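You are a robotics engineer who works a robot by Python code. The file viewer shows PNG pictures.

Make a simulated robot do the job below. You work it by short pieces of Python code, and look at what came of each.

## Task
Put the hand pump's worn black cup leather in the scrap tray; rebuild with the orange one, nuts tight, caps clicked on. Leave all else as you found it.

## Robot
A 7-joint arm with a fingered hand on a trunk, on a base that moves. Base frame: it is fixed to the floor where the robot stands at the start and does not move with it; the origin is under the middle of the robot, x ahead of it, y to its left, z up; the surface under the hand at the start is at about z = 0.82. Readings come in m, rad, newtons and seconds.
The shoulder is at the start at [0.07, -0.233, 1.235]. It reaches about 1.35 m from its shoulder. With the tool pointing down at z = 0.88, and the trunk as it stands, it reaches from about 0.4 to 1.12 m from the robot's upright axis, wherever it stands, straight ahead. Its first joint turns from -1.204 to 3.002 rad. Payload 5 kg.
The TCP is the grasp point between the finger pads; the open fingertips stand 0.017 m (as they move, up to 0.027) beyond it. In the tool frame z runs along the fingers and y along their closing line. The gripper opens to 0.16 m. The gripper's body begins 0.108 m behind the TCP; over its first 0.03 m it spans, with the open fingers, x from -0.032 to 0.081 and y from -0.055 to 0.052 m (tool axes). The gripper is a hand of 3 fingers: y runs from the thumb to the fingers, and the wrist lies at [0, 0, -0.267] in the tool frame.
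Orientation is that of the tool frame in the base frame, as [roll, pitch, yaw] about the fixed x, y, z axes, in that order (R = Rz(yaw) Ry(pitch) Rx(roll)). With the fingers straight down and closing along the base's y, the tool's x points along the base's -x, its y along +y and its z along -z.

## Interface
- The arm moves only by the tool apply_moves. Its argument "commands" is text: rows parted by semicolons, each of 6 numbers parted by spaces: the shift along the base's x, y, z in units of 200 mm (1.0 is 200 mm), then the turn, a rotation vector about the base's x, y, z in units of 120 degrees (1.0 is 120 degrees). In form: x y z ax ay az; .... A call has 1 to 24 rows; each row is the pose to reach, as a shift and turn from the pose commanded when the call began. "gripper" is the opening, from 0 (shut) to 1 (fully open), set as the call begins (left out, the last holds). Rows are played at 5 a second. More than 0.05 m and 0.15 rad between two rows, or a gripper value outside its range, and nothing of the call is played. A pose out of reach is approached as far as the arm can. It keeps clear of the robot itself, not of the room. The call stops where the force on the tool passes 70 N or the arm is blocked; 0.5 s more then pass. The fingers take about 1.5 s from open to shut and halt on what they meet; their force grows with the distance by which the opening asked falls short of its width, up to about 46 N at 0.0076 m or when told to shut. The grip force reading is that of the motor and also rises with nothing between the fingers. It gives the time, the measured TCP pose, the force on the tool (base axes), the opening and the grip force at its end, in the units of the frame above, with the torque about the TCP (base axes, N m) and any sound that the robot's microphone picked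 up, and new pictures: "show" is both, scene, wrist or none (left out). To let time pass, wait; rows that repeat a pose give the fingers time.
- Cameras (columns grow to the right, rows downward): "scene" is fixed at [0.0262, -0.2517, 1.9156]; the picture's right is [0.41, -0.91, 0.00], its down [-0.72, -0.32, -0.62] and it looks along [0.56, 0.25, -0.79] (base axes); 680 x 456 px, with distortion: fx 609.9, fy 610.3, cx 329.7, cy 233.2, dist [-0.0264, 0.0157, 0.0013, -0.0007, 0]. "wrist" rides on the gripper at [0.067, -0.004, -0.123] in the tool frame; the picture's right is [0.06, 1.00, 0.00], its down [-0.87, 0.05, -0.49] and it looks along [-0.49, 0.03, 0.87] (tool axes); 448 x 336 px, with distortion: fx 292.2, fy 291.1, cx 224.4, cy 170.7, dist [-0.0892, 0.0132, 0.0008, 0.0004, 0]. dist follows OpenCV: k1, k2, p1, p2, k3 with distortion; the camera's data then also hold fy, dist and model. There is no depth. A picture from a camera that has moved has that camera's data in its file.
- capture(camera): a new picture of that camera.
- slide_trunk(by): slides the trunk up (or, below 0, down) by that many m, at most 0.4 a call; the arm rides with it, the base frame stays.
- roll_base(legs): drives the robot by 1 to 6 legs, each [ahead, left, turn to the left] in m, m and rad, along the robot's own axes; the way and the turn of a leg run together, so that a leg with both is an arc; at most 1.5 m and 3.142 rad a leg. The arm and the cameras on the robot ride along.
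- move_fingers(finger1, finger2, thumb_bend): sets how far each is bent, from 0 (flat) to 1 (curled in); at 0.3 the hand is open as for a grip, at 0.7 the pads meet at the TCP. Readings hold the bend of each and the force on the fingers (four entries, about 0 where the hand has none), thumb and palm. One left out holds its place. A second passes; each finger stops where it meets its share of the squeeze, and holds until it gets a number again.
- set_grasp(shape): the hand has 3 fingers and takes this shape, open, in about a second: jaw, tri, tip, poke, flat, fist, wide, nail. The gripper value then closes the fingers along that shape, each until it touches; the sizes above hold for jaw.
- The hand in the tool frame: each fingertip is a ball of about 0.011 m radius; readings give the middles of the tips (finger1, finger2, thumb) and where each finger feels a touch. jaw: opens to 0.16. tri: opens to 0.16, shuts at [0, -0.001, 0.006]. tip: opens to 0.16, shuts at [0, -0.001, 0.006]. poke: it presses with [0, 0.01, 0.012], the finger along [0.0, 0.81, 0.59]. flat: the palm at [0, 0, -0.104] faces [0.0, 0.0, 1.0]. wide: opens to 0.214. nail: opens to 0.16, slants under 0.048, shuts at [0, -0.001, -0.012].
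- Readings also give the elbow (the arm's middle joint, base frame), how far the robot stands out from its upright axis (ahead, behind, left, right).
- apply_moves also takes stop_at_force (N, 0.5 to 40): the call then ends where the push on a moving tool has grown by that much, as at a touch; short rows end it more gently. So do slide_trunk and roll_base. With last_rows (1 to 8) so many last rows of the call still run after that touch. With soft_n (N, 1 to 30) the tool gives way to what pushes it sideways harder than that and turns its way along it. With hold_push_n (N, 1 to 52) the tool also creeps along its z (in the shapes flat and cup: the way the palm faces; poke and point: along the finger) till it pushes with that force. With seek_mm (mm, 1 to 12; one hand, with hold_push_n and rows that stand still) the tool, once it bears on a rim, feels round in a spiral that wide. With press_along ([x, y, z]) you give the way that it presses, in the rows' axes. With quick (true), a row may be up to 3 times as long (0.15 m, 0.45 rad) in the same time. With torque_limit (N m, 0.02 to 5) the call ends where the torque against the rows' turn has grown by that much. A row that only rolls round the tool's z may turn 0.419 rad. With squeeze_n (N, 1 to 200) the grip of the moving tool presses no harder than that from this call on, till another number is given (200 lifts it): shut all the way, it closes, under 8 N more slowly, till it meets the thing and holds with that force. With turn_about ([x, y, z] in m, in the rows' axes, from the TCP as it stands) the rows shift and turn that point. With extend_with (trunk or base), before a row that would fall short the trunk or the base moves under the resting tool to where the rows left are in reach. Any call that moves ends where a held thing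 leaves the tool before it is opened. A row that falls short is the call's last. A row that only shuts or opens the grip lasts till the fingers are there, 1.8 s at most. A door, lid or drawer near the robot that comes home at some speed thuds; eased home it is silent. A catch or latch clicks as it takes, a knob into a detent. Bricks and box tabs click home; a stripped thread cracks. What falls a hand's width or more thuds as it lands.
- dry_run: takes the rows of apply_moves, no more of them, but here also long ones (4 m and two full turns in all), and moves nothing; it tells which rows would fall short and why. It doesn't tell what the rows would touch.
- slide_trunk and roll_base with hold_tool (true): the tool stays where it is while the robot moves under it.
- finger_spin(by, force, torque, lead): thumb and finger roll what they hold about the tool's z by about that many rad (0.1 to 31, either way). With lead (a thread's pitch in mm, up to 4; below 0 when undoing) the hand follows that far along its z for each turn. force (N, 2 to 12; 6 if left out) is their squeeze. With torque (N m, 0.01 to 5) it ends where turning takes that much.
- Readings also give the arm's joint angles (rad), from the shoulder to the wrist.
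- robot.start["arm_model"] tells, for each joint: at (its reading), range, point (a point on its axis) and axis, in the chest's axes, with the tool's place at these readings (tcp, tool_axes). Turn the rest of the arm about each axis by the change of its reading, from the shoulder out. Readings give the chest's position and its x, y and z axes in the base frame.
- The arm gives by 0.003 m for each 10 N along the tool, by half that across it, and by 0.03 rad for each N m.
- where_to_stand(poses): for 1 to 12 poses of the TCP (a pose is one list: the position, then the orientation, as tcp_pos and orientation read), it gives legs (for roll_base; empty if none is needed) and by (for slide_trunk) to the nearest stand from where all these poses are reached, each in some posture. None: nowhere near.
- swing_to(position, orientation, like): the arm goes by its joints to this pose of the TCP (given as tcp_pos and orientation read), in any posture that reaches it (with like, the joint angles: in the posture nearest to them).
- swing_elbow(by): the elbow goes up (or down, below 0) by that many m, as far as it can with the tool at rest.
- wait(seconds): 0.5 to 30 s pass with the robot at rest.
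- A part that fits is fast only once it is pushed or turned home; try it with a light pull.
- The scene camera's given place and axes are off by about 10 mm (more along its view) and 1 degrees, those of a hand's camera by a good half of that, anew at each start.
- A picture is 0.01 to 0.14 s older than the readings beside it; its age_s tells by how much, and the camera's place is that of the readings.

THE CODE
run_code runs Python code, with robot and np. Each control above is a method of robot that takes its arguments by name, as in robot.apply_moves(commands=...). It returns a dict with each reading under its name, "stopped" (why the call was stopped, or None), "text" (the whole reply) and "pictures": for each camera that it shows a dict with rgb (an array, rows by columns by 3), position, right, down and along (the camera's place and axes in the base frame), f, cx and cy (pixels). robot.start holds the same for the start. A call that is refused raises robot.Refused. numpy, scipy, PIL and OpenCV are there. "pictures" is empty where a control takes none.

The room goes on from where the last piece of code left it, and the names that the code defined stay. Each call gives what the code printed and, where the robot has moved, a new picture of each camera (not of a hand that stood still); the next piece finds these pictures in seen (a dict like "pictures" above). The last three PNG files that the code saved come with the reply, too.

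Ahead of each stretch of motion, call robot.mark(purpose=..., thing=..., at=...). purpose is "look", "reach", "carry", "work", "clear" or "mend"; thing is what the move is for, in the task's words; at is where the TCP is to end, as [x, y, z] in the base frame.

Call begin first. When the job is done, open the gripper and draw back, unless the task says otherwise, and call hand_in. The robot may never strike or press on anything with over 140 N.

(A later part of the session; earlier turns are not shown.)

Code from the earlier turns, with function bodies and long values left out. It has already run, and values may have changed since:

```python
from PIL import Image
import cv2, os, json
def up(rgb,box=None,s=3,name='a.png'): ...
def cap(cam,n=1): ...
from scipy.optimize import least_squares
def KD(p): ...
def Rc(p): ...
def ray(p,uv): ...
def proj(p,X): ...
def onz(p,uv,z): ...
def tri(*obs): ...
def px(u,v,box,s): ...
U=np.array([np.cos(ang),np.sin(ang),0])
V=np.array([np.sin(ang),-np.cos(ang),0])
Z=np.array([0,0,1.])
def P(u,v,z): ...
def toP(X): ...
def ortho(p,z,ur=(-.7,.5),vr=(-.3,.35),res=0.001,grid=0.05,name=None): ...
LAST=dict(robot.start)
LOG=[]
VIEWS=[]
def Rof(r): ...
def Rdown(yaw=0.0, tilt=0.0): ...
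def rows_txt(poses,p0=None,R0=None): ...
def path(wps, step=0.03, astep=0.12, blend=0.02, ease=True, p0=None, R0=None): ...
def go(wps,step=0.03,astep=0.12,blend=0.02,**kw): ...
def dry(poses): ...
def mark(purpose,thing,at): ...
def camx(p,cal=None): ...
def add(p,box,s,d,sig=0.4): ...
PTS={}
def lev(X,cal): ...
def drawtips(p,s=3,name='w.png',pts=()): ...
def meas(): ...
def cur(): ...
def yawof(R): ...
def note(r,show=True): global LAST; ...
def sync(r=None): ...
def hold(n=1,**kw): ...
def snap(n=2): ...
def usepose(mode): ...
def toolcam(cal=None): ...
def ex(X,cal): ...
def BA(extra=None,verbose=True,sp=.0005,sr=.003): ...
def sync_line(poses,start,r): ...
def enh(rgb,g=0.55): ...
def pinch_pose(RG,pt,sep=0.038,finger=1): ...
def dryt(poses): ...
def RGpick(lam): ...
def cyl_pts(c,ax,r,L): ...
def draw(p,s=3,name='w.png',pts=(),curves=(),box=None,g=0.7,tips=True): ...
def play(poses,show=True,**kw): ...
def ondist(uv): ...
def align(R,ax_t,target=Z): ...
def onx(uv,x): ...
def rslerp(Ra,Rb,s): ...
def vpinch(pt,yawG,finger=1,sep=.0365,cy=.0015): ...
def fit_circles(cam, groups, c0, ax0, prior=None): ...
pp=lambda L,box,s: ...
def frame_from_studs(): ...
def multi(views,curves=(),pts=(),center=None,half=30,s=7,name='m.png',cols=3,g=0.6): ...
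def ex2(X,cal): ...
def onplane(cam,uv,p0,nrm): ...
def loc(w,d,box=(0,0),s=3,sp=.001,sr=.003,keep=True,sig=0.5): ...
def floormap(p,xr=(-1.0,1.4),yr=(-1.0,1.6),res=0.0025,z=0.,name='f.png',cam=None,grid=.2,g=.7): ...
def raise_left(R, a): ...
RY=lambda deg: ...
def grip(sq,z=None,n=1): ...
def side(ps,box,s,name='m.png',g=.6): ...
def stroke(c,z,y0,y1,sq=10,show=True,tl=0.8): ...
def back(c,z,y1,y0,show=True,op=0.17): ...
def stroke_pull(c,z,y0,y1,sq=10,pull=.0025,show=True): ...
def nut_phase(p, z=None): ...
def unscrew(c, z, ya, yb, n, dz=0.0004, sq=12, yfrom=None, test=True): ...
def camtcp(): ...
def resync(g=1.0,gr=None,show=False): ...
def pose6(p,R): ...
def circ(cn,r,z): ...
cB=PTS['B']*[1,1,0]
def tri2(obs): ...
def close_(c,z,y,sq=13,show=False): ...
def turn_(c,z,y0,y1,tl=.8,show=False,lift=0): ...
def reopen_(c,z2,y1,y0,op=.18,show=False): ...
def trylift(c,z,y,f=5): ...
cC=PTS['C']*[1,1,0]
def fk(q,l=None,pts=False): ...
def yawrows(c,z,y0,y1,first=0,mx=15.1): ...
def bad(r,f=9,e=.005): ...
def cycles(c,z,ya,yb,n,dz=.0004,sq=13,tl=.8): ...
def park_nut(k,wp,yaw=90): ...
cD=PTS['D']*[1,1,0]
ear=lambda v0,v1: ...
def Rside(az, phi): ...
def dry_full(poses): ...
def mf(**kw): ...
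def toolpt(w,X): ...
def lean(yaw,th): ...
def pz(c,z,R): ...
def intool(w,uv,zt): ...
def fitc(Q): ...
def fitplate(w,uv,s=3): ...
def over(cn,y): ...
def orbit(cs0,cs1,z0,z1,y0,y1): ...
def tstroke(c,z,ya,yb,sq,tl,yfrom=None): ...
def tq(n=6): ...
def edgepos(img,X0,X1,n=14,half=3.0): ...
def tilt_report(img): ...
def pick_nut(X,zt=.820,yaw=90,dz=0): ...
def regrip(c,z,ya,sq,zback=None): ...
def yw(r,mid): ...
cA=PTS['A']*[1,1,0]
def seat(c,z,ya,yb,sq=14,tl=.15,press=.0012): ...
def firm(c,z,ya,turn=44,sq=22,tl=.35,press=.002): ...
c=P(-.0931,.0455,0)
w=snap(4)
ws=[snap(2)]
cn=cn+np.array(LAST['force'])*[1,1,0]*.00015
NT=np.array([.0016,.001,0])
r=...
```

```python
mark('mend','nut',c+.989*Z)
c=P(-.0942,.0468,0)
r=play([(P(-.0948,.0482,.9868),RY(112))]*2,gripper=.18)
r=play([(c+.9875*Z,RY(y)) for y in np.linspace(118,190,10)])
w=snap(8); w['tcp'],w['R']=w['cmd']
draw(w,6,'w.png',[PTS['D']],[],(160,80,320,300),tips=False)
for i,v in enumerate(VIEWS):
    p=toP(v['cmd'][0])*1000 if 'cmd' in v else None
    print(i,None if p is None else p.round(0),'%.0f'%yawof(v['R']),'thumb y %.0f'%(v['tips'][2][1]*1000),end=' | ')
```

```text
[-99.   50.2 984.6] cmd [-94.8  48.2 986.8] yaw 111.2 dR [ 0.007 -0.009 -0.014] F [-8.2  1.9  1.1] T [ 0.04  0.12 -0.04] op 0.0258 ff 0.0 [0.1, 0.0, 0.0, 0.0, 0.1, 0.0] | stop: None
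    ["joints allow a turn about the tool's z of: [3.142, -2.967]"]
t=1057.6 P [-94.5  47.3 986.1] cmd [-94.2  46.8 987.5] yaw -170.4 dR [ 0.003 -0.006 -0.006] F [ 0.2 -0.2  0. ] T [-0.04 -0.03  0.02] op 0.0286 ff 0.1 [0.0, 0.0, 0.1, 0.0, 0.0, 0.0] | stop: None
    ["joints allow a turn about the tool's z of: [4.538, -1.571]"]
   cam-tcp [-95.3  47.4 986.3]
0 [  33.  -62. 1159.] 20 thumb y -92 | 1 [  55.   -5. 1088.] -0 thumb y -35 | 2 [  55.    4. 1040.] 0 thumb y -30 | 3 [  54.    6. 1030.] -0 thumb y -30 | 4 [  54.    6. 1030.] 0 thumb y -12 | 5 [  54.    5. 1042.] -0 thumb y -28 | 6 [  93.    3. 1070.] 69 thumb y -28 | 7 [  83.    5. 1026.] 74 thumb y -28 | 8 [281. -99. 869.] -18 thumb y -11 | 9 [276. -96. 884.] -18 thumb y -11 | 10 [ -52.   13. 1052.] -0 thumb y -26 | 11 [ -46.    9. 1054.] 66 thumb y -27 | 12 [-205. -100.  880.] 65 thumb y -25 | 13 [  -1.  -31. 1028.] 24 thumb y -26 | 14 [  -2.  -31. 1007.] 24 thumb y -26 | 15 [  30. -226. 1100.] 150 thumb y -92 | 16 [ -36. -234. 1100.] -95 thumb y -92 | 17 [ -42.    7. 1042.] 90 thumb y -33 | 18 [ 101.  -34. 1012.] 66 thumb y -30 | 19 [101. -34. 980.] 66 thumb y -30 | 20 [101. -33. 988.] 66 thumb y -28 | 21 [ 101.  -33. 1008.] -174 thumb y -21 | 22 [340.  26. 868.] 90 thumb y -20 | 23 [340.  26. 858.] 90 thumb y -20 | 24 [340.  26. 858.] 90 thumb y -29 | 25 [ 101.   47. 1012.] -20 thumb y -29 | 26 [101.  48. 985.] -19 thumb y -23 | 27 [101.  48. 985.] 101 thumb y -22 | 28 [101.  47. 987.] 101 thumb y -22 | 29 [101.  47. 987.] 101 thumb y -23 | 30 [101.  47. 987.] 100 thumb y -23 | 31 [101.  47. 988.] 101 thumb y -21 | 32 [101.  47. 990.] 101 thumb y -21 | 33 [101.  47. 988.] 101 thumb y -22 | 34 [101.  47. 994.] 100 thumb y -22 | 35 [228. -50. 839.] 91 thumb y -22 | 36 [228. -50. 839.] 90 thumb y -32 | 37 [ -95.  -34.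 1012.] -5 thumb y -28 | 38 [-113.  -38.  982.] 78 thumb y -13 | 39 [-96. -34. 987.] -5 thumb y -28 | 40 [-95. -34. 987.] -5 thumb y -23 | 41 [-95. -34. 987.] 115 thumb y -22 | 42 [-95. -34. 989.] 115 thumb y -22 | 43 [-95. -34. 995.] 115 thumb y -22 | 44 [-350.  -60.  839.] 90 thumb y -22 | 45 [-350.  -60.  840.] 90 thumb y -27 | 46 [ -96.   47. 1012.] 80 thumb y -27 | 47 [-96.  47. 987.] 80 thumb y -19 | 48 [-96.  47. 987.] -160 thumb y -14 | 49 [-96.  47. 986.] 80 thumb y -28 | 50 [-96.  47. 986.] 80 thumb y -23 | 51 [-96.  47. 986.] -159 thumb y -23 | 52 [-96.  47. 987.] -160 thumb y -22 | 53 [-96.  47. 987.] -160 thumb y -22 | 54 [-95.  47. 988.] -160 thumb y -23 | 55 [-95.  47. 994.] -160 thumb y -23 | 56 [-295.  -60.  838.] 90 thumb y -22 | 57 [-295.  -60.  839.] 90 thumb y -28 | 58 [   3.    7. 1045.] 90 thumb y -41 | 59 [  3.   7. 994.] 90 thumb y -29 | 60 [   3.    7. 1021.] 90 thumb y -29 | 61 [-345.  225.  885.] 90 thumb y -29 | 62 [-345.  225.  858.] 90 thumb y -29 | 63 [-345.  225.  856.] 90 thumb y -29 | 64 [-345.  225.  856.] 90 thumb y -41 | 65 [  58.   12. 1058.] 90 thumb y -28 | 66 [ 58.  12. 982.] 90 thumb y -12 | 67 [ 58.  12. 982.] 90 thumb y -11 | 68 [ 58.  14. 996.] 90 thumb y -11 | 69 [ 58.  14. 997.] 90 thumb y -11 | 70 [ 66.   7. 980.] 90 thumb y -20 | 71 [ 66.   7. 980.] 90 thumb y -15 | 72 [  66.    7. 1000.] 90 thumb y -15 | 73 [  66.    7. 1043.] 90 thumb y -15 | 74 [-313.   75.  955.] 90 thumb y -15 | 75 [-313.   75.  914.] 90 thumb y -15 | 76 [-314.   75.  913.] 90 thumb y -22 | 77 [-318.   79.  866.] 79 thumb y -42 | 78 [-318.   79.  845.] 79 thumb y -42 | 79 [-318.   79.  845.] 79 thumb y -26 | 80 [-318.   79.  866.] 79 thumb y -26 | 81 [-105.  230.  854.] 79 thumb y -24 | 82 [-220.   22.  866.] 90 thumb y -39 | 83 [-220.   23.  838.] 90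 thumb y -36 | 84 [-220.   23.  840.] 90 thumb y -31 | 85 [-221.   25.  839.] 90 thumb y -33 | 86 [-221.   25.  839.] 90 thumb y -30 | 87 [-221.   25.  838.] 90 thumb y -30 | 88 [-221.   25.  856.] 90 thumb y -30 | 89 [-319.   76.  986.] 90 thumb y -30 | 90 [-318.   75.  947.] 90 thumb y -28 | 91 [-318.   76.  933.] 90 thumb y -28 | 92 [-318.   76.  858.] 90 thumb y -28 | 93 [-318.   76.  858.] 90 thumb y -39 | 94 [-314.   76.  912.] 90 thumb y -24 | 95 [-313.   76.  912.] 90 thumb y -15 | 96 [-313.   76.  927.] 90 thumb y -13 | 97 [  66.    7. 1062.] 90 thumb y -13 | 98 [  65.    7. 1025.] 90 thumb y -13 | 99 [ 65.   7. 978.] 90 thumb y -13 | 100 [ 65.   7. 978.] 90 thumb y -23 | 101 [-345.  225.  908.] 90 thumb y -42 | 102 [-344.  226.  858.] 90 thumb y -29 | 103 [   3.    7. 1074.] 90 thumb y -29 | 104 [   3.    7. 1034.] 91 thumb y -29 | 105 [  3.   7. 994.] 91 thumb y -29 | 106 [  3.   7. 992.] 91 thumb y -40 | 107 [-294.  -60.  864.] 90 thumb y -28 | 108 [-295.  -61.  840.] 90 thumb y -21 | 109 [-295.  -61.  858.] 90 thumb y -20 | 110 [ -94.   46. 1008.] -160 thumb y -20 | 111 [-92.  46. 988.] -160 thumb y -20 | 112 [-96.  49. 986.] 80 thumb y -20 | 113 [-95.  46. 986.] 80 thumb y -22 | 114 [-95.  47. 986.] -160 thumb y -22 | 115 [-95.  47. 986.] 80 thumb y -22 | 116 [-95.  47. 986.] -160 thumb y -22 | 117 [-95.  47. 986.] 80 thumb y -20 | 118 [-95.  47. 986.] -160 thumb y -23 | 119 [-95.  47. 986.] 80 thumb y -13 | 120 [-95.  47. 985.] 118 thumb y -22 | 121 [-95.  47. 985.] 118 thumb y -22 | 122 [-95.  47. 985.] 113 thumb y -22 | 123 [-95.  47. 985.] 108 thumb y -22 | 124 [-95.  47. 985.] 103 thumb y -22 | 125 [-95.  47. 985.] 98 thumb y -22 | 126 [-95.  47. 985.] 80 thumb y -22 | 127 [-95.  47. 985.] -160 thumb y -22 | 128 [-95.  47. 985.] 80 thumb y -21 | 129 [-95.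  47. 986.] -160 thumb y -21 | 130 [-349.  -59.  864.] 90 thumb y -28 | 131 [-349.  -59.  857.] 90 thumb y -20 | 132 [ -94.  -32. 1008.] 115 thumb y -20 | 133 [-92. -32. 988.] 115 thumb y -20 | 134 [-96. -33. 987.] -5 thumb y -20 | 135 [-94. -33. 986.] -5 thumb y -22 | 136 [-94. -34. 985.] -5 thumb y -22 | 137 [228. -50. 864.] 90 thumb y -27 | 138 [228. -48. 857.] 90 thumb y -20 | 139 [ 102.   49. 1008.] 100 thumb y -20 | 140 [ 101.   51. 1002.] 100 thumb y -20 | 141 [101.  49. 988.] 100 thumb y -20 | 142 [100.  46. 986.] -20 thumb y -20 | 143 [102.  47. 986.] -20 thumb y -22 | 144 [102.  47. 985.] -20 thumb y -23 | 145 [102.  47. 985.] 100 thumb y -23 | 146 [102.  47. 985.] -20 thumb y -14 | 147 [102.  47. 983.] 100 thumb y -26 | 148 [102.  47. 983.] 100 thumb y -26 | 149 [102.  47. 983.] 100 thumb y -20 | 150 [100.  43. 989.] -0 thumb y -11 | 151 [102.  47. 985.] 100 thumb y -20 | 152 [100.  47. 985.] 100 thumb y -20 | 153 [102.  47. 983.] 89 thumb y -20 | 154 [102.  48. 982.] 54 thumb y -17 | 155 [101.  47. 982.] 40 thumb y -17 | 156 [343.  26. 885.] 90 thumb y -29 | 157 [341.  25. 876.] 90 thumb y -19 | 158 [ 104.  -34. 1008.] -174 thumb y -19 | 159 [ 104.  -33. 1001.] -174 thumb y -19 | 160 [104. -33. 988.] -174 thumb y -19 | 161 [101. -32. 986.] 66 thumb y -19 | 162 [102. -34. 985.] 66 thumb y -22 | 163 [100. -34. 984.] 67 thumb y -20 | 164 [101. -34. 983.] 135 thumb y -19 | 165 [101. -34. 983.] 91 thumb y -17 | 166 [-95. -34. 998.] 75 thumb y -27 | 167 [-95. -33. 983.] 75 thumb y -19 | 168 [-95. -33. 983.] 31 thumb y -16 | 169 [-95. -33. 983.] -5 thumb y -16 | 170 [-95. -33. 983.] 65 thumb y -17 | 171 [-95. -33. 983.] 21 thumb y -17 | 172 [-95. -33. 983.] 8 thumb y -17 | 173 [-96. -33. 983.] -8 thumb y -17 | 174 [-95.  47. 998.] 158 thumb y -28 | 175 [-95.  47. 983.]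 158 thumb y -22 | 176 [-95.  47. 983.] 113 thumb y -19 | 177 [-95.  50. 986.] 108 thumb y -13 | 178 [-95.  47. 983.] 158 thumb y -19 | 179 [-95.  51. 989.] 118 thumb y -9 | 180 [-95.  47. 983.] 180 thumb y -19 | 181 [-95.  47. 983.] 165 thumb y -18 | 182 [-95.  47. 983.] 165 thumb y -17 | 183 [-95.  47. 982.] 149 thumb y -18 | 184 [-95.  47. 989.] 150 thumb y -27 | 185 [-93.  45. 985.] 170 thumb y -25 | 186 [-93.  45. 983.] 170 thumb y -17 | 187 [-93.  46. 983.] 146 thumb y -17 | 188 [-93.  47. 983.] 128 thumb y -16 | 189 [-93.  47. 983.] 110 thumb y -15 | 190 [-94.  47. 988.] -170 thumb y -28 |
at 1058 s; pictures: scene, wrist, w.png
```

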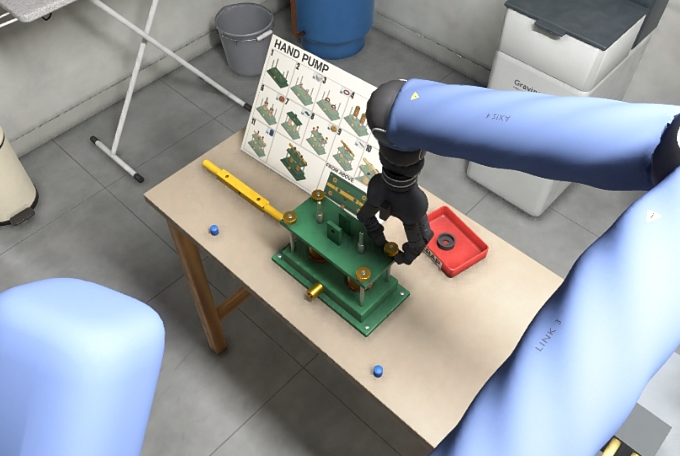

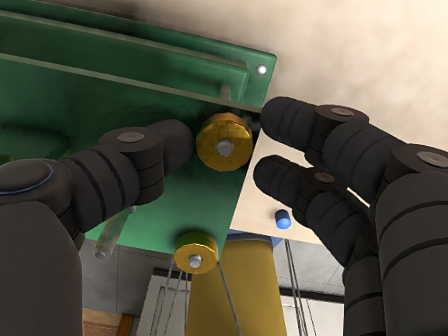

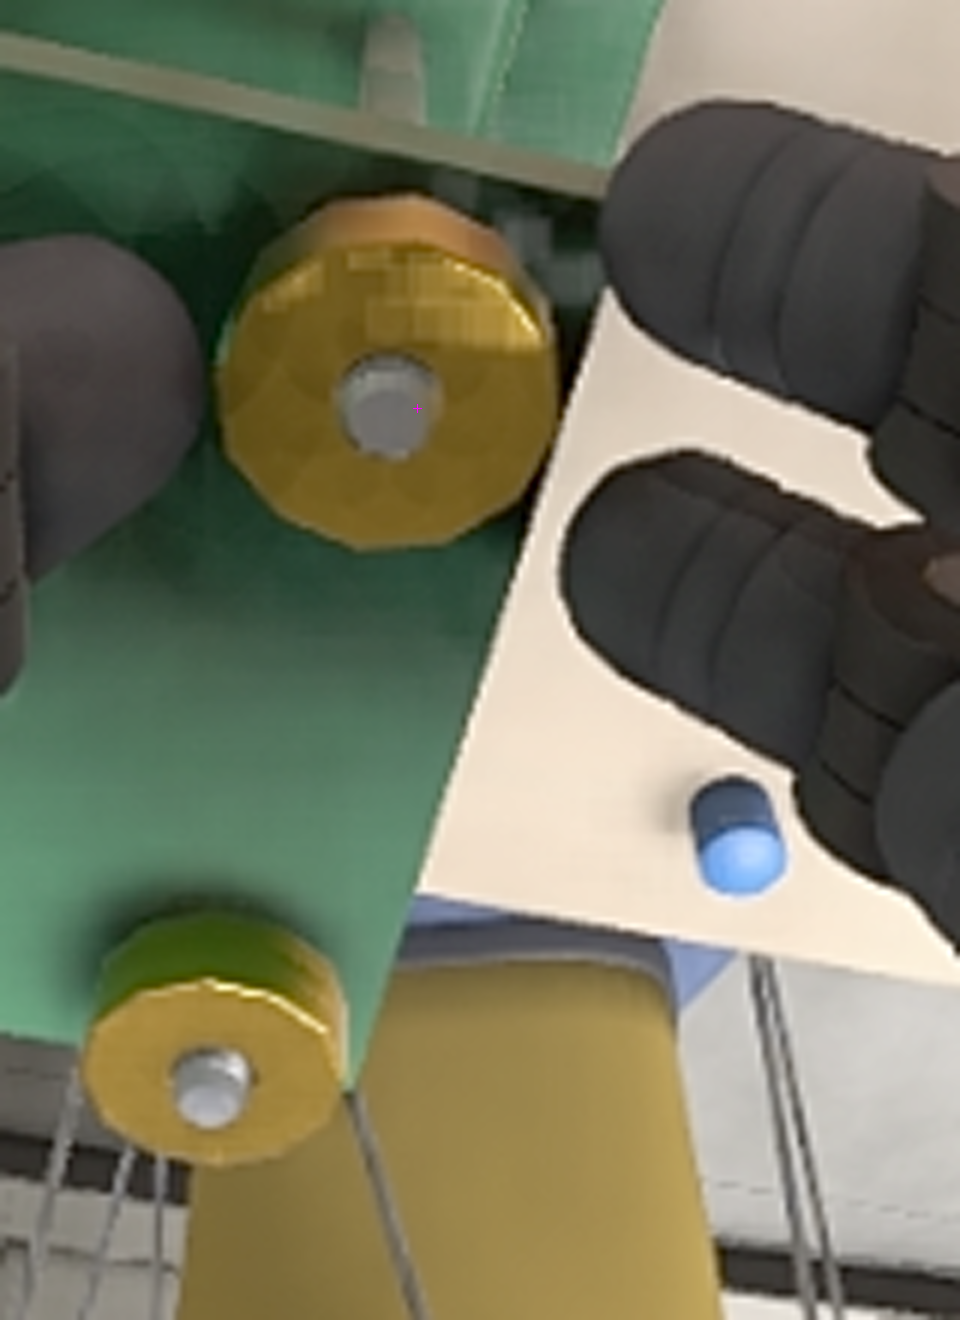

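```python
def crop(v,cx=225,cy=146,h=14,s=11,g=.6):
    im=enh(v['rgb'],g)[cy-h:cy+h,cx-h:cx+h]
    return cv2.resize(im,None,fx=s,fy=s,interpolation=cv2.INTER_CUBIC)
ids=[[19,26,39,47,49],[165,155,173,185,190],[162,144,136,175,128]]
rows=[]
for rr in ids:
    t=[]
    for i in rr:
        im=crop(VIEWS[i]).copy(); cv2.putText(im,str(i),(4,20),0,.7,(255,255,255),2); t.append(im)
    rows.append(np.hstack(t))
Image.fromarray(np.vstack(rows)).save('m.png')
```

```text
at 1058 s; pictures: m.png
```

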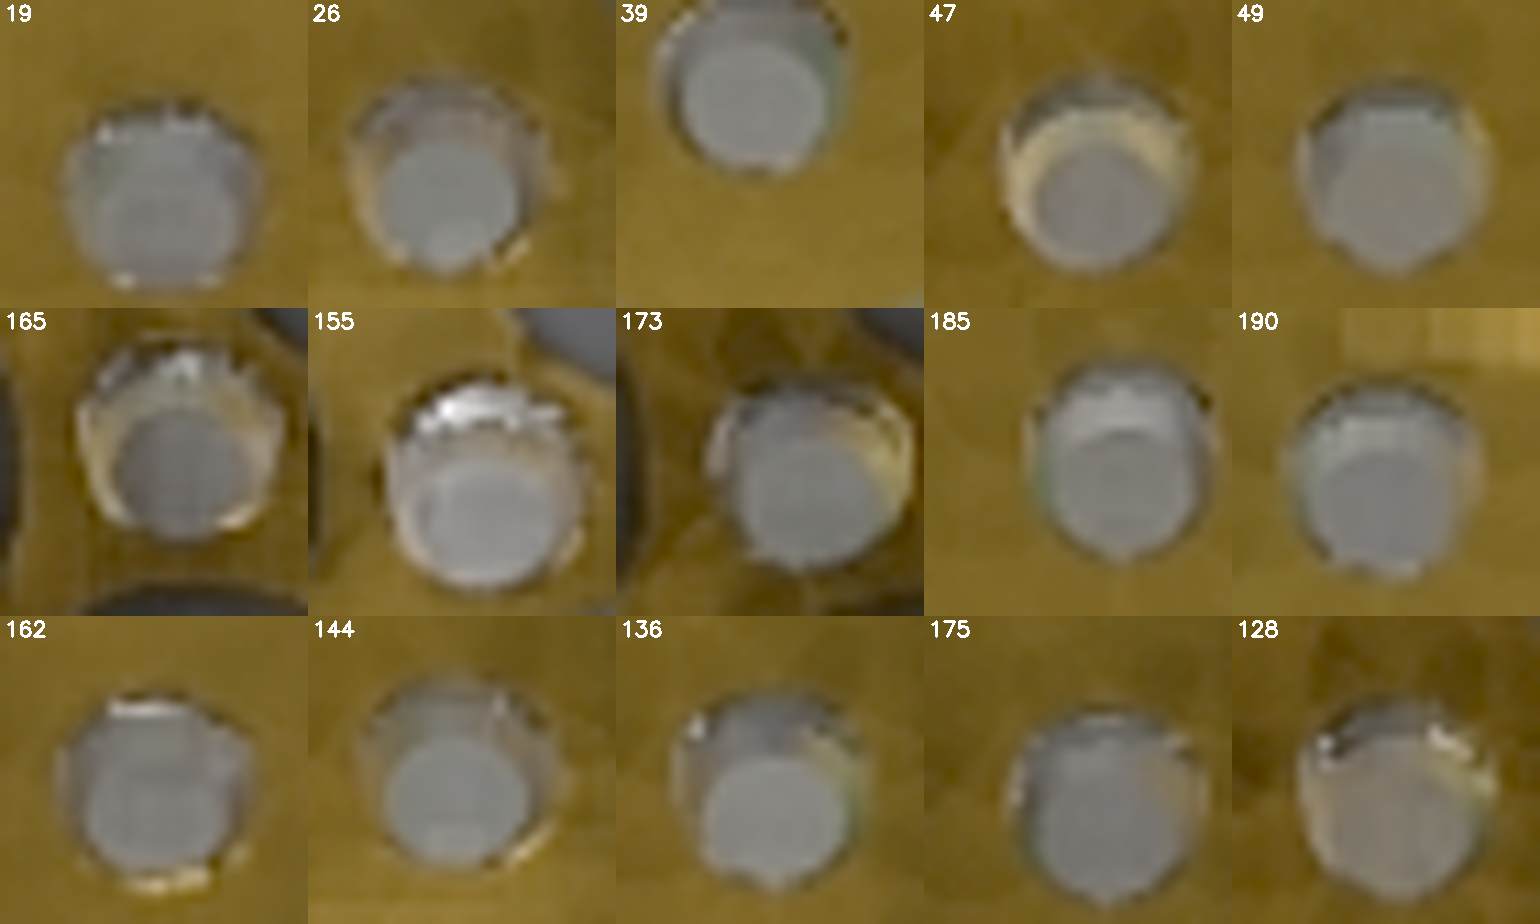

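```python
from scipy.ndimage import map_coordinates
def prot(v,cn,dbg=False,init=None):
    v=dict(v); v['tcp'],v['R']=v['cmd']; cam=camx(v)
    im=v['rgb'].astype(float); s=im.sum(2)+30
    gold=(im[...,0]-im[...,2])/s*3; gg=(im[...,0]-.5*im[...,1]-.5*im[...,2])/s*3
    cp=np.array(cam['position']); a0=np.arctan2(*(cn-cp)[[1,0]])
    def scan(c,z,r0,r1,angs,M,sign):
        out=[]
        for a in angs:
            e=np.array([np.cos(a),np.sin(a),0]); rr=np.linspace(r0,r1,61)
            uv=proj(cam,c*[1,1,0]+z*Z+rr[:,None]*e); f=map_coordinates(M,[uv[:,1],uv[:,0]],order=3)
            lo,hi=f[:6].mean(),f[-6:].mean()
            if sign*(hi-lo)<.12: continue
            k=np.where(sign*(f-(lo+hi)/2)>0)[0][0]
            if k==0: continue
            t=((lo+hi)/2-f[k-1])/(f[k]-f[k-1]); out.append((a,rr[k-1]+t*(rr[k]-rr[k-1])))
        return np.array(out)
    # start: centre of the grey blob
    uv=proj(cam,cn*[1,1,0]+.9825*Z); x0,y0=int(uv[0]),int(uv[1])
    m=(gold[y0-16:y0+17,x0-16:x0+17]<.3).astype(np.uint8); n,lab,st,ce=cv2.connectedComponentsWithStats(m)
    k=1+np.argmin([np.hypot(*(c_-16))+(100 if s_[4]<30 else 0) for c_,s_ in zip(ce[1:],st[1:])])
    c=onz(v,ce[k]+[x0-16,y0-16],.9825) if False else None
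    f=lambda q:proj(cam,np.r_[q,.9815])-(ce[k]+[x0-16,y0-16]); c=np.r_[least_squares(f,cn[:2],x_scale=.001).x,0]
    for it in range(2):
        o=scan(c,.981,.0115,.016,a0+np.radians(np.arange(-85,86,2.5)),gg,-1)
        X=c[:2]+o[:,1:2]*np.c_[np.cos(o[:,0]),np.sin(o[:,0])]
        def res(p):
            d=X-p[:2]*1e-3-c[:2]; r=np.hypot(*d.T); a=(np.arctan2(d[:,1],d[:,0])-p[3])%(np.pi/6)-np.pi/12
            return (r*np.cos(a)*1e3-p[2]*np.cos(np.pi/12))
        b=min((least_squares(res,[0,0,14,ph],loss='soft_l1',f_scale=.1) for ph in np.linspace(0,np.pi/6,6,endpoint=False)),key=lambda s:s.cost)
        c=c+np.r_[b.x[:2]*1e-3,0]
    R=b.x[2]; rms=np.median(np.abs(b.fun))
    dv=(cn*[1,1,0]+.981*Z-cp); tan=np.hypot(*dv[:2])/-dv[2]; e0=np.array([np.cos(a0),np.sin(a0),0])
    o=scan(c+e0*.0028*tan,.981,.0015,.0062,a0+np.radians(np.arange(-30,31,5)),gold,1)
    X=e0[:2]*.0028*tan+o[:,1:2]*np.c_[np.cos(o[:,0]),np.sin(o[:,0])]
    al=X@e0[:2]; ac=X@np.array([-e0[1],e0[0]])
    far=np.median(al+ (.0035-np.sqrt(np.maximum(.0035**2-ac**2,0))))*1e3*14/R
    return dict(R=round(R,2),n=len(b.fun),rms=round(rms,2),phase=round(np.degrees(b.x[3])%30,1),tan=round(tan,2),far=round(far,2),h=round((far-3.3)/tan,2))
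for nm,cn,ids in (('D',cD,[46,49,174,184,185,190]),('C',cC,[37,39,166,184,185,190]),('A',cA,[18,19,20]),('B',cB,[25,148,165])):
    for i in ids:
        try: print(nm,i,prot(VIEWS[i],cn))
        except Exception as e: print(nm,i,'err',e)
```

```text
D 46 {'R': np.float64(14.36), 'n': 69, 'rms': np.float64(0.09), 'phase': np.float64(21.6), 'tan': np.float64(0.4), 'far': np.float64(4.54), 'h': np.float64(3.09)}
D 49 {'R': np.float64(14.03), 'n': 69, 'rms': np.float64(0.11), 'phase': np.float64(14.6), 'tan': np.float64(0.48), 'far': np.float64(4.64), 'h': np.float64(2.79)}
D 174 {'R': np.float64(14.43), 'n': 69, 'rms': np.float64(0.15), 'phase': np.float64(5.5), 'tan': np.float64(0.44), 'far': np.float64(4.49), 'h': np.float64(2.72)}
D 184 {'R': np.float64(14.77), 'n': 69, 'rms': np.float64(0.05), 'phase': np.float64(4.8), 'tan': np.float64(0.47), 'far': np.float64(4.86), 'h': np.float64(3.33)}
D 185 {'R': np.float64(14.71), 'n': 69, 'rms': np.float64(0.05), 'phase': np.float64(5.0), 'tan': np.float64(0.47), 'far': np.float64(4.92), 'h': np.float64(3.4)}
D 190 {'R': np.float64(14.8), 'n': 69, 'rms': np.float64(0.09), 'phase': np.float64(15.5), 'tan': np.float64(0.48), 'far': np.float64(5.3), 'h': np.float64(4.17)}
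C 37 {'R': np.float64(14.75), 'n': 69, 'rms': np.float64(0.07), 'phase': np.float64(19.7), 'tan': np.float64(0.4), 'far': np.float64(5.04), 'h': np.float64(4.35)}
C 39 {'R': np.float64(14.68), 'n': 69, 'rms': np.float64(0.1), 'phase': np.float64(20.7), 'tan': np.float64(0.48), 'far': np.float64(4.97), 'h': np.float64(3.49)}
C 166 {'R': np.float64(14.1), 'n': 69, 'rms': np.float64(0.06), 'phase': np.float64(16.5), 'tan': np.float64(0.44), 'far': np.float64(4.48), 'h': np.float64(2.71)}
C 184 {'R': np.float64(14.59), 'n': 69, 'rms': np.float64(0.12), 'phase': np.float64(24.7), 'tan': np.float64(1.06), 'far': np.float64(7.6), 'h': np.float64(4.07)}
C 185 {'R': np.float64(13.64), 'n': 69, 'rms': np.float64(0.13), 'phase': np.float64(18.1), 'tan': np.float64(1.11), 'far': np.float64(6.23), 'h': np.float64(2.65)}
C 190 {'R': np.float64(15.06), 'n': 42, 'rms': np.float64(0.23), 'phase': np.float64(21.0), 'tan': np.float64(1.09), 'far': np.float64(7.73), 'h': np.float64(4.06)}
A 18 {'R': np.float64(14.68), 'n': 69, 'rms': np.float64(0.08), 'phase': np.float64(10.7), 'tan': np.float64(0.4), 'far': np.float64(4.81), 'h': np.float64(3.77)}
A 19 {'R': np.float64(14.13), 'n': 69, 'rms': np.float64(0.08), 'phase': np.float64(9.1), 'tan': np.float64(0.51), 'far': np.float64(5.25), 'h': np.float64(3.81)}
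A 20 {'R': np.float64(14.56), 'n': 69, 'rms': np.float64(0.04), 'phase': np.float64(3.8), 'tan': np.float64(0.48), 'far': np.float64(3.34), 'h': np.float64(0.09)}
B 25 {'R': np.float64(14.33), 'n': 69, 'rms': np.float64(0.09), 'phase': np.float64(10.4), 'tan': np.float64(0.4), 'far': np.float64(4.7), 'h': np.float64(3.5)}
B 148 {'R': np.float64(13.92), 'n': 58, 'rms': np.float64(0.25), 'phase': np.float64(21.9), 'tan': np.float64(0.49), 'far': np.float64(5.39), 'h': np.float64(4.23)}
B 165 {'R': np.float64(13.89), 'n': 69, 'rms': np.float64(0.08), 'phase': np.float64(24.7), 'tan': np.float64(0.79), 'far': np.float64(6.34), 'h': np.float64(3.84)}
at 1058 s; pictures: none, as the robot has not moved
```

```python
c=P(-.0935,.0458,0)
mark('work','nut',c+.9858*Z)
r=play([(c+.9858*Z,RY(190))]*2,gripper=0.0,squeeze_n=16)
print((np.array(r['fingertips'])*1000).round(0).tolist())
ws=[snap(2)]
NT=np.array([.0005,.0005,0]); cn=c+RY(190).apply(NT)
for y1 in (170,150):
    y0=yw(LAST,140); n=int(np.ceil((y0-y1)/6.8))
    r=play([(over(cn,y)+.9853*Z,RY(y)) for y in np.linspace(y0,y1,n+1)[1:]],torque_limit=.25)
    tp=np.array(r['fingertips'])*1000; print('yaw %.1f'%yw(r,150),tp.round(0).tolist())
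    ws.append(snap(2))
    if bad(r,8) or r['ft_torque'][2]>.2 or tp[0,1]<5: break
multi(ws,center=cD+.98*Z,half=40,s=5,cols=3)
```

```text
t=1058.4 P [-94.3  45.2 984.5] cmd [-93.5  45.8 985.8] yaw -170.5 dR [ 0.002 -0.004 -0.008] F [-0.4  0.7  0.4] T [ 0.1   0.1  -0.01] op 0.0163 ff 11.5 [0.0, 0.2, 0.0, 0.0, 0.1, 0.0] | stop: None
    ["joints allow a turn about the tool's z of: [4.538, -1.571]"]
[[15.0, 16.0, 7.0], [-15.0, 16.0, 7.0], [-0.0, -24.0, 5.0]]
   cam-tcp [-92.5  46.6 984.8]
t=1059.8 P [-93.   48.1 984.8] cmd [-93.3  46.  985.3] yaw 169.9 dR [ 0.006 -0.004 -0.002] F [2.  4.8 0.2] T [-0.    0.05  0.13] op 0.0121 ff 16.2 [11.9, 7.3, 0.1, 0.1, 12.5, 0.0] | stop: None
    ['touch: [[0.0109, 0.0102, 0.0065], [-0.0112, 0.0097, 0.0061], [-0.0007, -0.0102, 0.0052]]', "joints allow a turn about the tool's z of: [4.189, -1.92]"]
yaw 169.9 [[15.0, 11.0, 4.0], [-16.0, 13.0, 6.0], [0.0, -19.0, 3.0]]
   cam-tcp [-91.9  47.5 985.3]
t=1061.0 P [-93.9  48.2 984.9] cmd [-93.2  46.2 985.3] yaw 149.7 dR [ 0.006 -0.006 -0.005] F [ 2.6  4.9 -1.2] T [-0.1   0.09  0.08] op 0.0114 ff 15.4 [9.7, 6.8, 0.1, 0.0, 12.5, 0.1] | stop: None
    ['touch: [[0.0097, 0.0096, 0.011], [-0.0124, 0.0082, 0.0063], [0.0009, -0.012, 0.005]]', "joints allow a turn about the tool's z of: [3.84, -2.269]"]
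yaw 149.7 [[14.0, 10.0, 5.0], [-16.0, 13.0, 6.0], [0.0, -19.0, 3.0]]
   cam-tcp [-93.4  48.7 985.7]
(189, 104) (192, 107) (190, 106)
at 1061 s; pictures: scene, wrist, m.png
```

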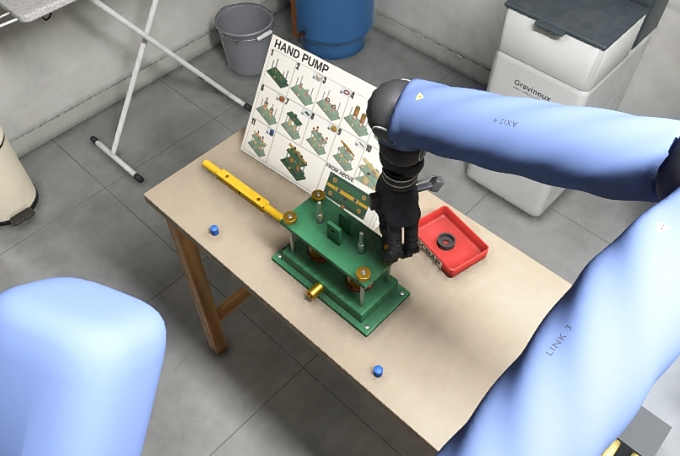

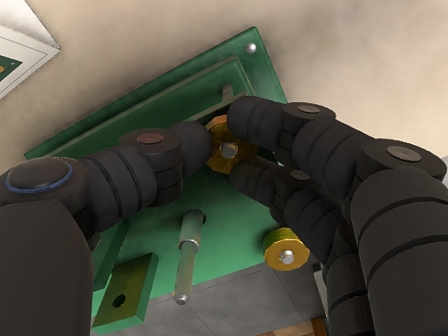

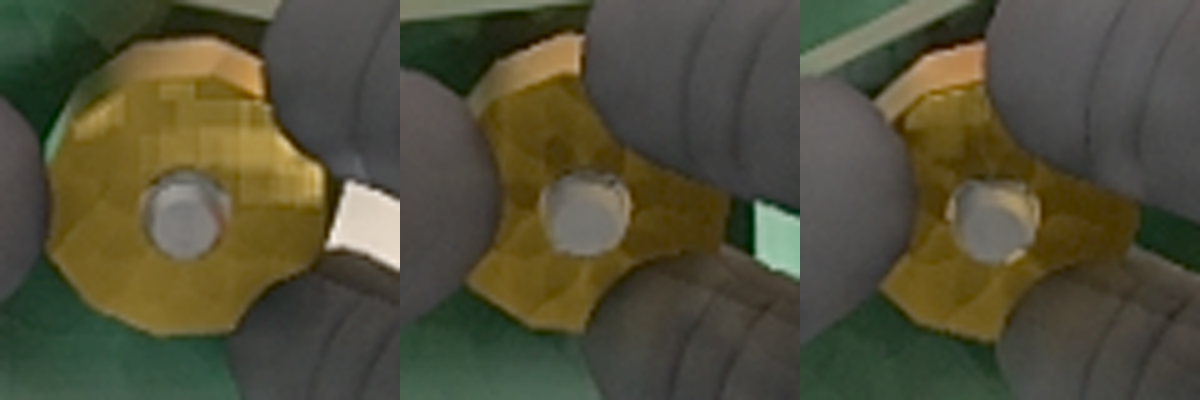

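```python
cn=cn+.0003*U+.0007*V
for y1 in (128,106,84):
    y0=yw(LAST,140); n=int(np.ceil((y0-y1)/7.5))
    r=play([(over(cn,y)+.9856*Z,RY(y)) for y in np.linspace(y0,y1,n+1)[1:]],torque_limit=.2)
    tp=np.array(r['fingertips'])*1000; print('yaw %.1f'%yw(r,150),tp.round(0).tolist())
    ws.append(snap(2))
    if bad(r,9) or r['ft_torque'][2]>.2 or tp[0,1]<5: break
multi(ws[2:],center=cD+.98*Z,half=40,s=5,cols=4)
tilt_report(cap('scene',12))
```

```text
t=1062.0 P [-95.   49.9 984.8] cmd [-92.9  47.2 985.6] yaw 127.8 dR [ 0.005 -0.    -0.004] F [-1.6  8.7  0.3] T [-0.03 -0.01  0.05] op 0.0108 ff 15.8 [17.5, 13.8, 0.0, 0.0, 13.8, 0.1] | stop: None
    ['touch: [[0.0099, 0.0095, 0.0073], [-0.0124, 0.0107, 0.0063], [-0.0006, -0.0102, 0.0054]]', "joints allow a turn about the tool's z of: [3.491, -2.618]"]
yaw 127.8 [[16.0, 7.0, 3.0], [-15.0, 14.0, 6.0], [-0.0, -16.0, 4.0]]
   cam-tcp [-93.9  49.7 984.9]
t=1063.7 P [-95.8  50.5 985.5] cmd [-95.8  50.5 985.5] yaw 106.2 dR [0. 0. 0.] F [-1.8  6.   2.1] T [-0.17  0.06  0.15] op 0.0099 ff 7.3 [11.8, 11.6, 0.0, 0.0, 13.5, 0.0] | stop: stopped in row 3: the torque grew by the amount asked; the commanded pose is now the measured one
    ['touch: [[0.0113, 0.0072, 0.0095], [-0.0134, 0.013, 0.0069], [0.0005, -0.0095, 0.0063]]', "joints allow a turn about the tool's z of: [3.142, -2.967]", 'stopped in row 3: the torque grew by the amount asked; the commanded pose is now the measured one']
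yaw 106.2 [[14.0, 4.0, 1.0], [-15.0, 16.0, 7.0], [-0.0, -12.0, 0.0]]
   cam-tcp [-95.7  50.4 987.3]
(190, 106) (192, 108) (193, 108) 
left edge near A: 0.82 px vs start, 0.18 vs placed
left edge near B: 0.68 px vs start, 0.09 vs placed
right edge near C: 0.80 px vs start, 0.79 vs placed
front edge near A: 0.60 px vs start, 0.51 vs placed
ear top: -0.28 px vs start, -0.28 vs placed
at 1064 s; pictures: scene, wrist, m.png
```

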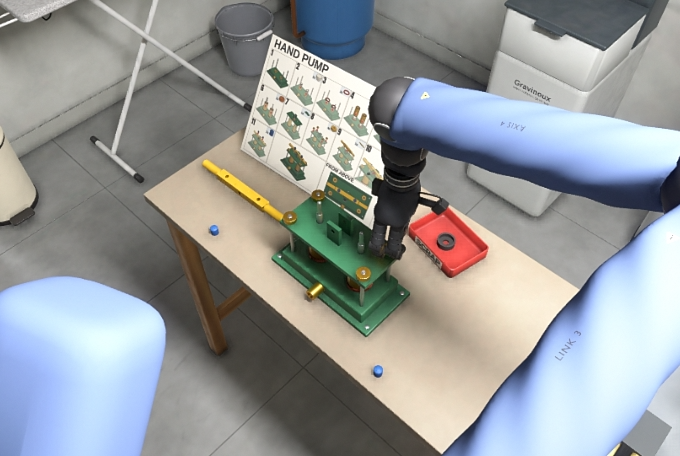

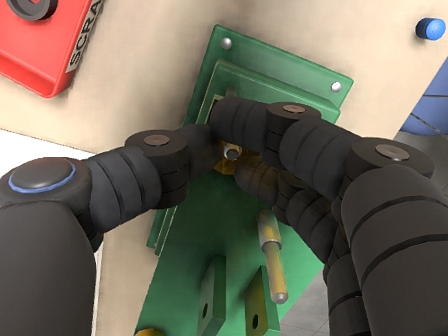

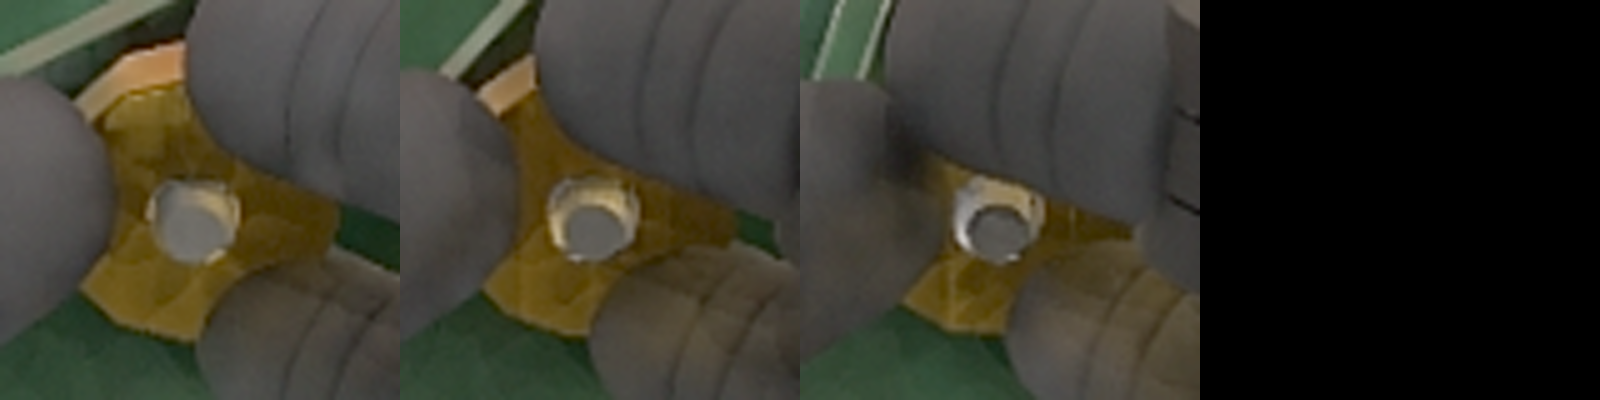

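```python
p46=VIEWS[46]['cmd'][0]; print(toP(p46))
mark('clear','nut',p46)
r=play([cur()]*2,gripper=.2)
r=play([(P(-.0955,.049,.990),RY(103)),(P(-.0956,.048,.998),RY(96)),(p46-.006*Z,RY(88)),(p46-.002*Z,RY(82)),(p46,RY(80))])
wD=snap(10)
def crop(v,cx=225,cy=146,h=14,s=11,g=.6):
    im=enh(v['rgb'],g)[cy-h:cy+h,cx-h:cx+h]
    return cv2.resize(im,None,fx=s,fy=s,interpolation=cv2.INTER_CUBIC)
Image.fromarray(np.hstack([crop(VIEWS[46],226,122,40,9),crop(wD,226,122,40,9)])).save('m.png')
print(prot(VIEWS[46],cD),prot(wD,cD),sep='\n')
tilt_report(cap('scene',12))
```

```text
[-0.0957  0.0467  1.012 ]
t=1065.7 P [-98.3  50.1 985.4] cmd [-95.8  50.5 985.5] yaw 106.1 dR [ 0.003  0.002 -0.002] F [ 0.8  0.9 -0.5] T [-0.   -0.01  0.  ] op 0.0326 ff 0.1 [0.0, 0.0, 0.0, 0.0, 0.0, 0.0] | stop: None
    ['mean force: [1.72, 0.53, 1.39]', "joints allow a turn about the tool's z of: [3.142, -2.967]"]
t=1066.9 P [ -96.3   46.9 1011.9] cmd [ -95.7   46.7 1012. ] yaw 80.0 dR [ 0.003  0.006 -0.   ] F [ 0.6 -0.3 -0.6] T [-0.04  0.01  0.  ] op 0.0324 ff 0.1 [0.0, 0.0, 0.1, 0.0, 0.0, 0.1] | stop: None
    ["joints allow a turn about the tool's z of: [2.618, -3.491]"]
   cam-tcp [ -95.    48.1 1012. ]
{'R': np.float64(14.36), 'n': 69, 'rms': np.float64(0.09), 'phase': np.float64(21.6), 'tan': np.float64(0.4), 'far': np.float64(4.54), 'h': np.float64(3.09)}
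{'R': np.float64(14.42), 'n': 69, 'rms': np.float64(0.14), 'phase': np.float64(12.2), 'tan': np.float64(0.4), 'far': np.float64(4.47), 'h': np.float64(2.93)}
left edge near A: 0.80 px vs start, 0.16 vs placed
left edge near B: 0.69 px vs start, 0.10 vs placed
right edge near C: 0.72 px vs start, 0.71 vs placed
front edge near A: 0.56 px vs start, 0.46 vs placed
ear top: -0.32 px vs start, -0.32 vs placed
at 1067 s; pictures: scene, wrist, m.png
```

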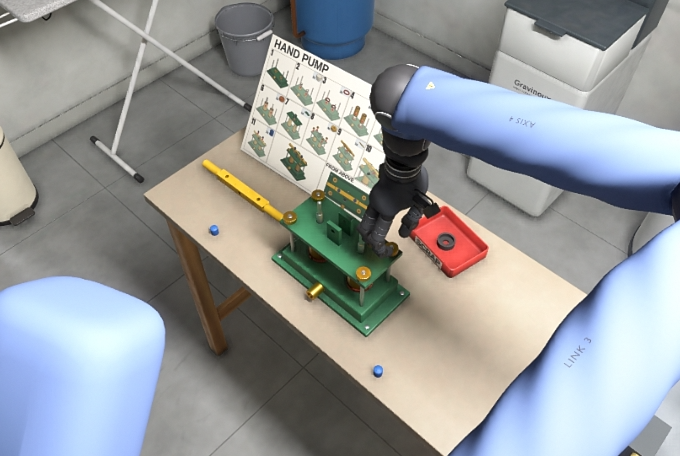

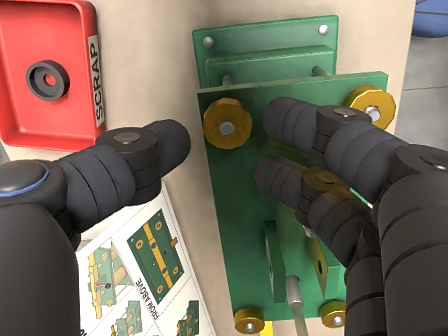

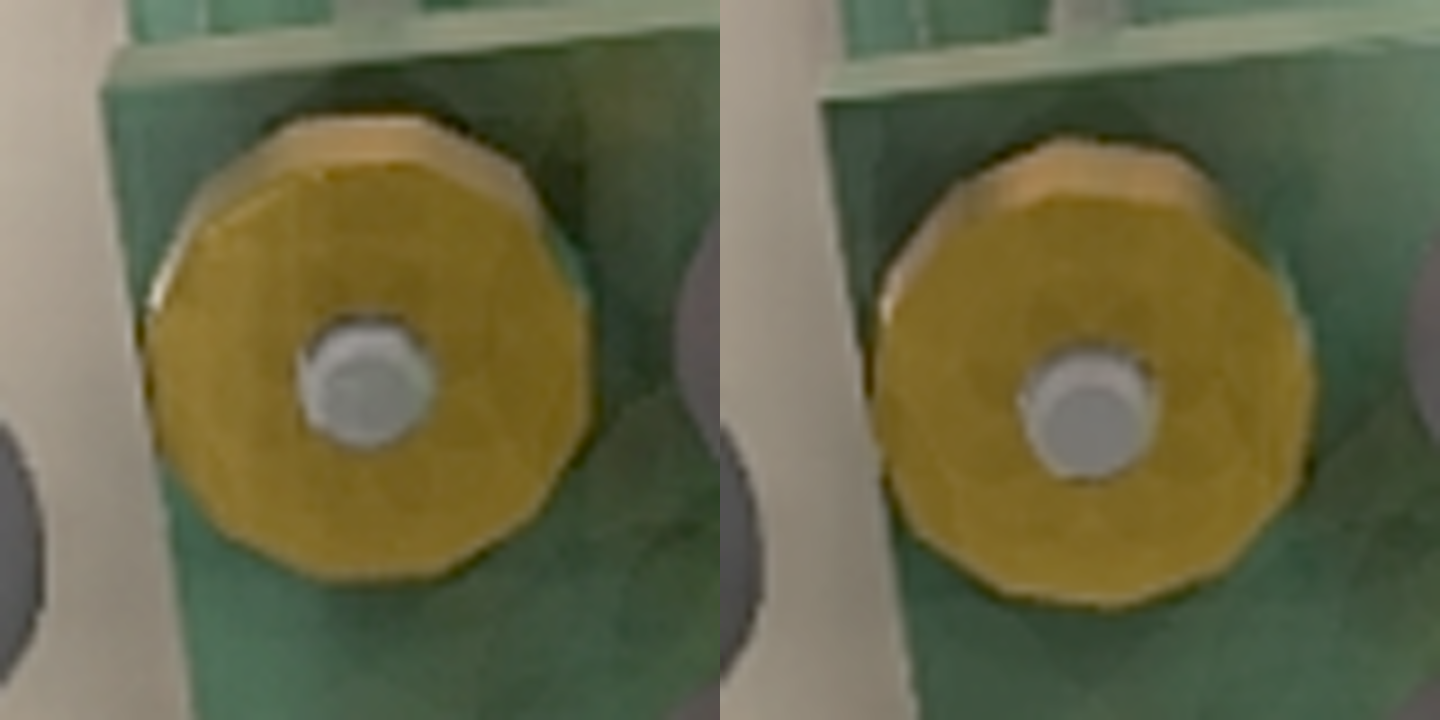

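```python
def topview(v,cn,s=9,h=19):
    v=dict(v); v['tcp'],v['R']=v['cmd'][0],v['cmd'][1]; cam=camx(v)
    im=v['rgb'].astype(float); gold=(im[...,0]-im[...,2])/(im.sum(2)+30)*3
    uv=proj(cam,cn*[1,1,0]+.9825*Z); x0,y0=int(uv[0]),int(uv[1])
    g=np.arange(-h*s,h*s)/s*1e-3; gu,gv=np.meshgrid(g,g)
    X=cn*[1,1,0]+.981*Z-gu[...,None]*U-gv[...,None]*V
    q=proj(cam,X.reshape(-1,3)).reshape(len(g),len(g),2).astype(np.float32)
    return cv2.remap(enh(v['rgb'],.55),q[...,0],q[...,1],cv2.INTER_CUBIC)
def sheet(ids,cn,cols=5,name='m.png'):
    t=[]
    for i in ids:
        im=topview(VIEWS[i],cn,8).copy(); cv2.putText(im,'%d y%.0f'%(i,yawof(VIEWS[i]['R'])%360),(4,20),0,.7,(255,255,255),2); t.append(im)
    while len(t)%cols: t.append(np.zeros_like(t[0]))
    Image.fromarray(np.vstack([np.hstack(t[i:i+cols]) for i in range(0,len(t),cols)])).save(name)
print(len(VIEWS))
sheet([174,175,176,178,180,181,182,183,184,185,186,187,188,189,190,191,192,193,194,195,196],cD)
```

```text
197
at 1067 s; pictures: m.png
```

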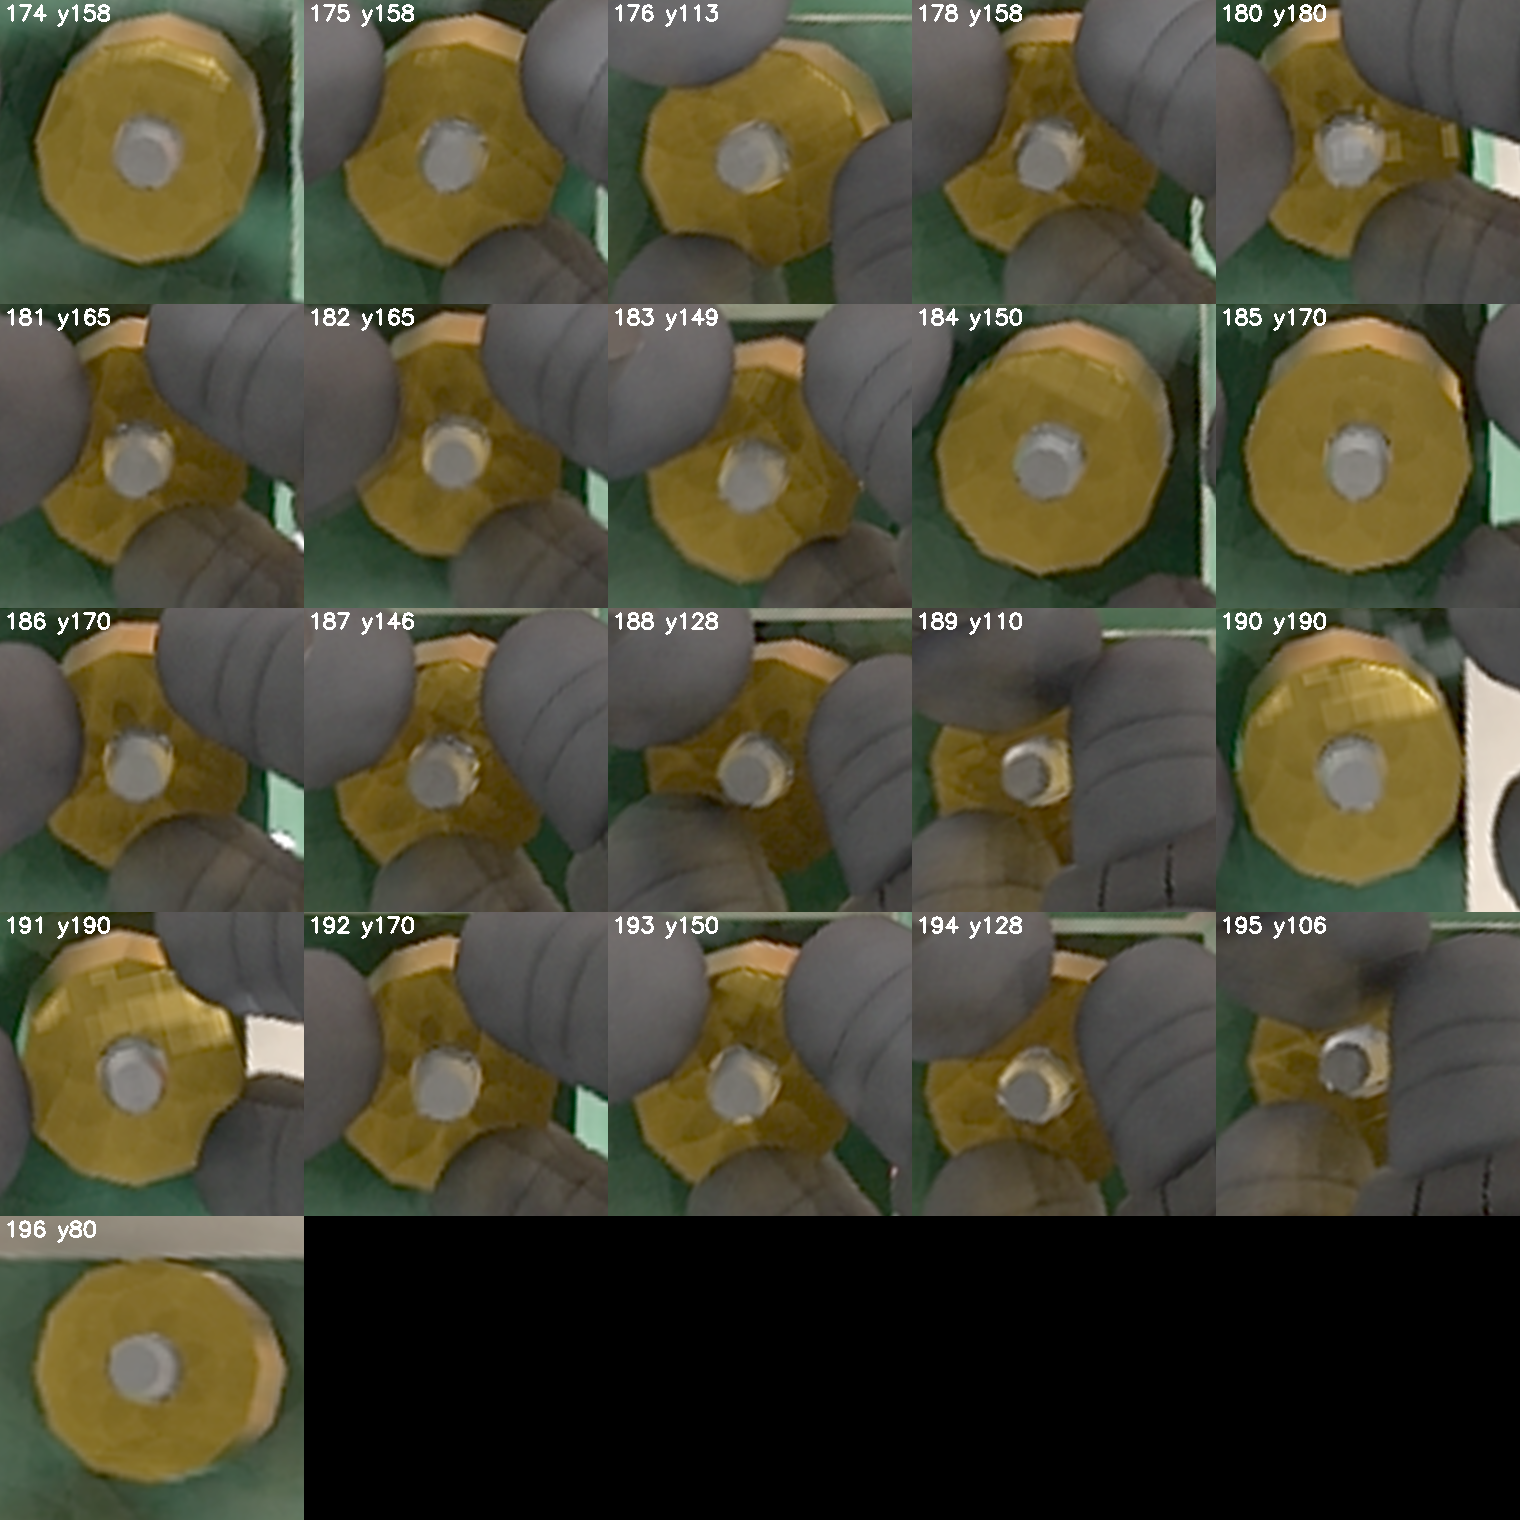

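```python
sheet([166,167,168,169,170,171,172,173,184,185,190,196],cC,cols=6,name='m.png')
sheet([144,145,147,148,149,151,152,153,154,155,165,196],cB,cols=6,name='w.png')
sheet([162,163,164,165,196,46],cA,cols=6,name='a.png')
```

```text
at 1067 s; pictures: m.png, w.png, a.png
```

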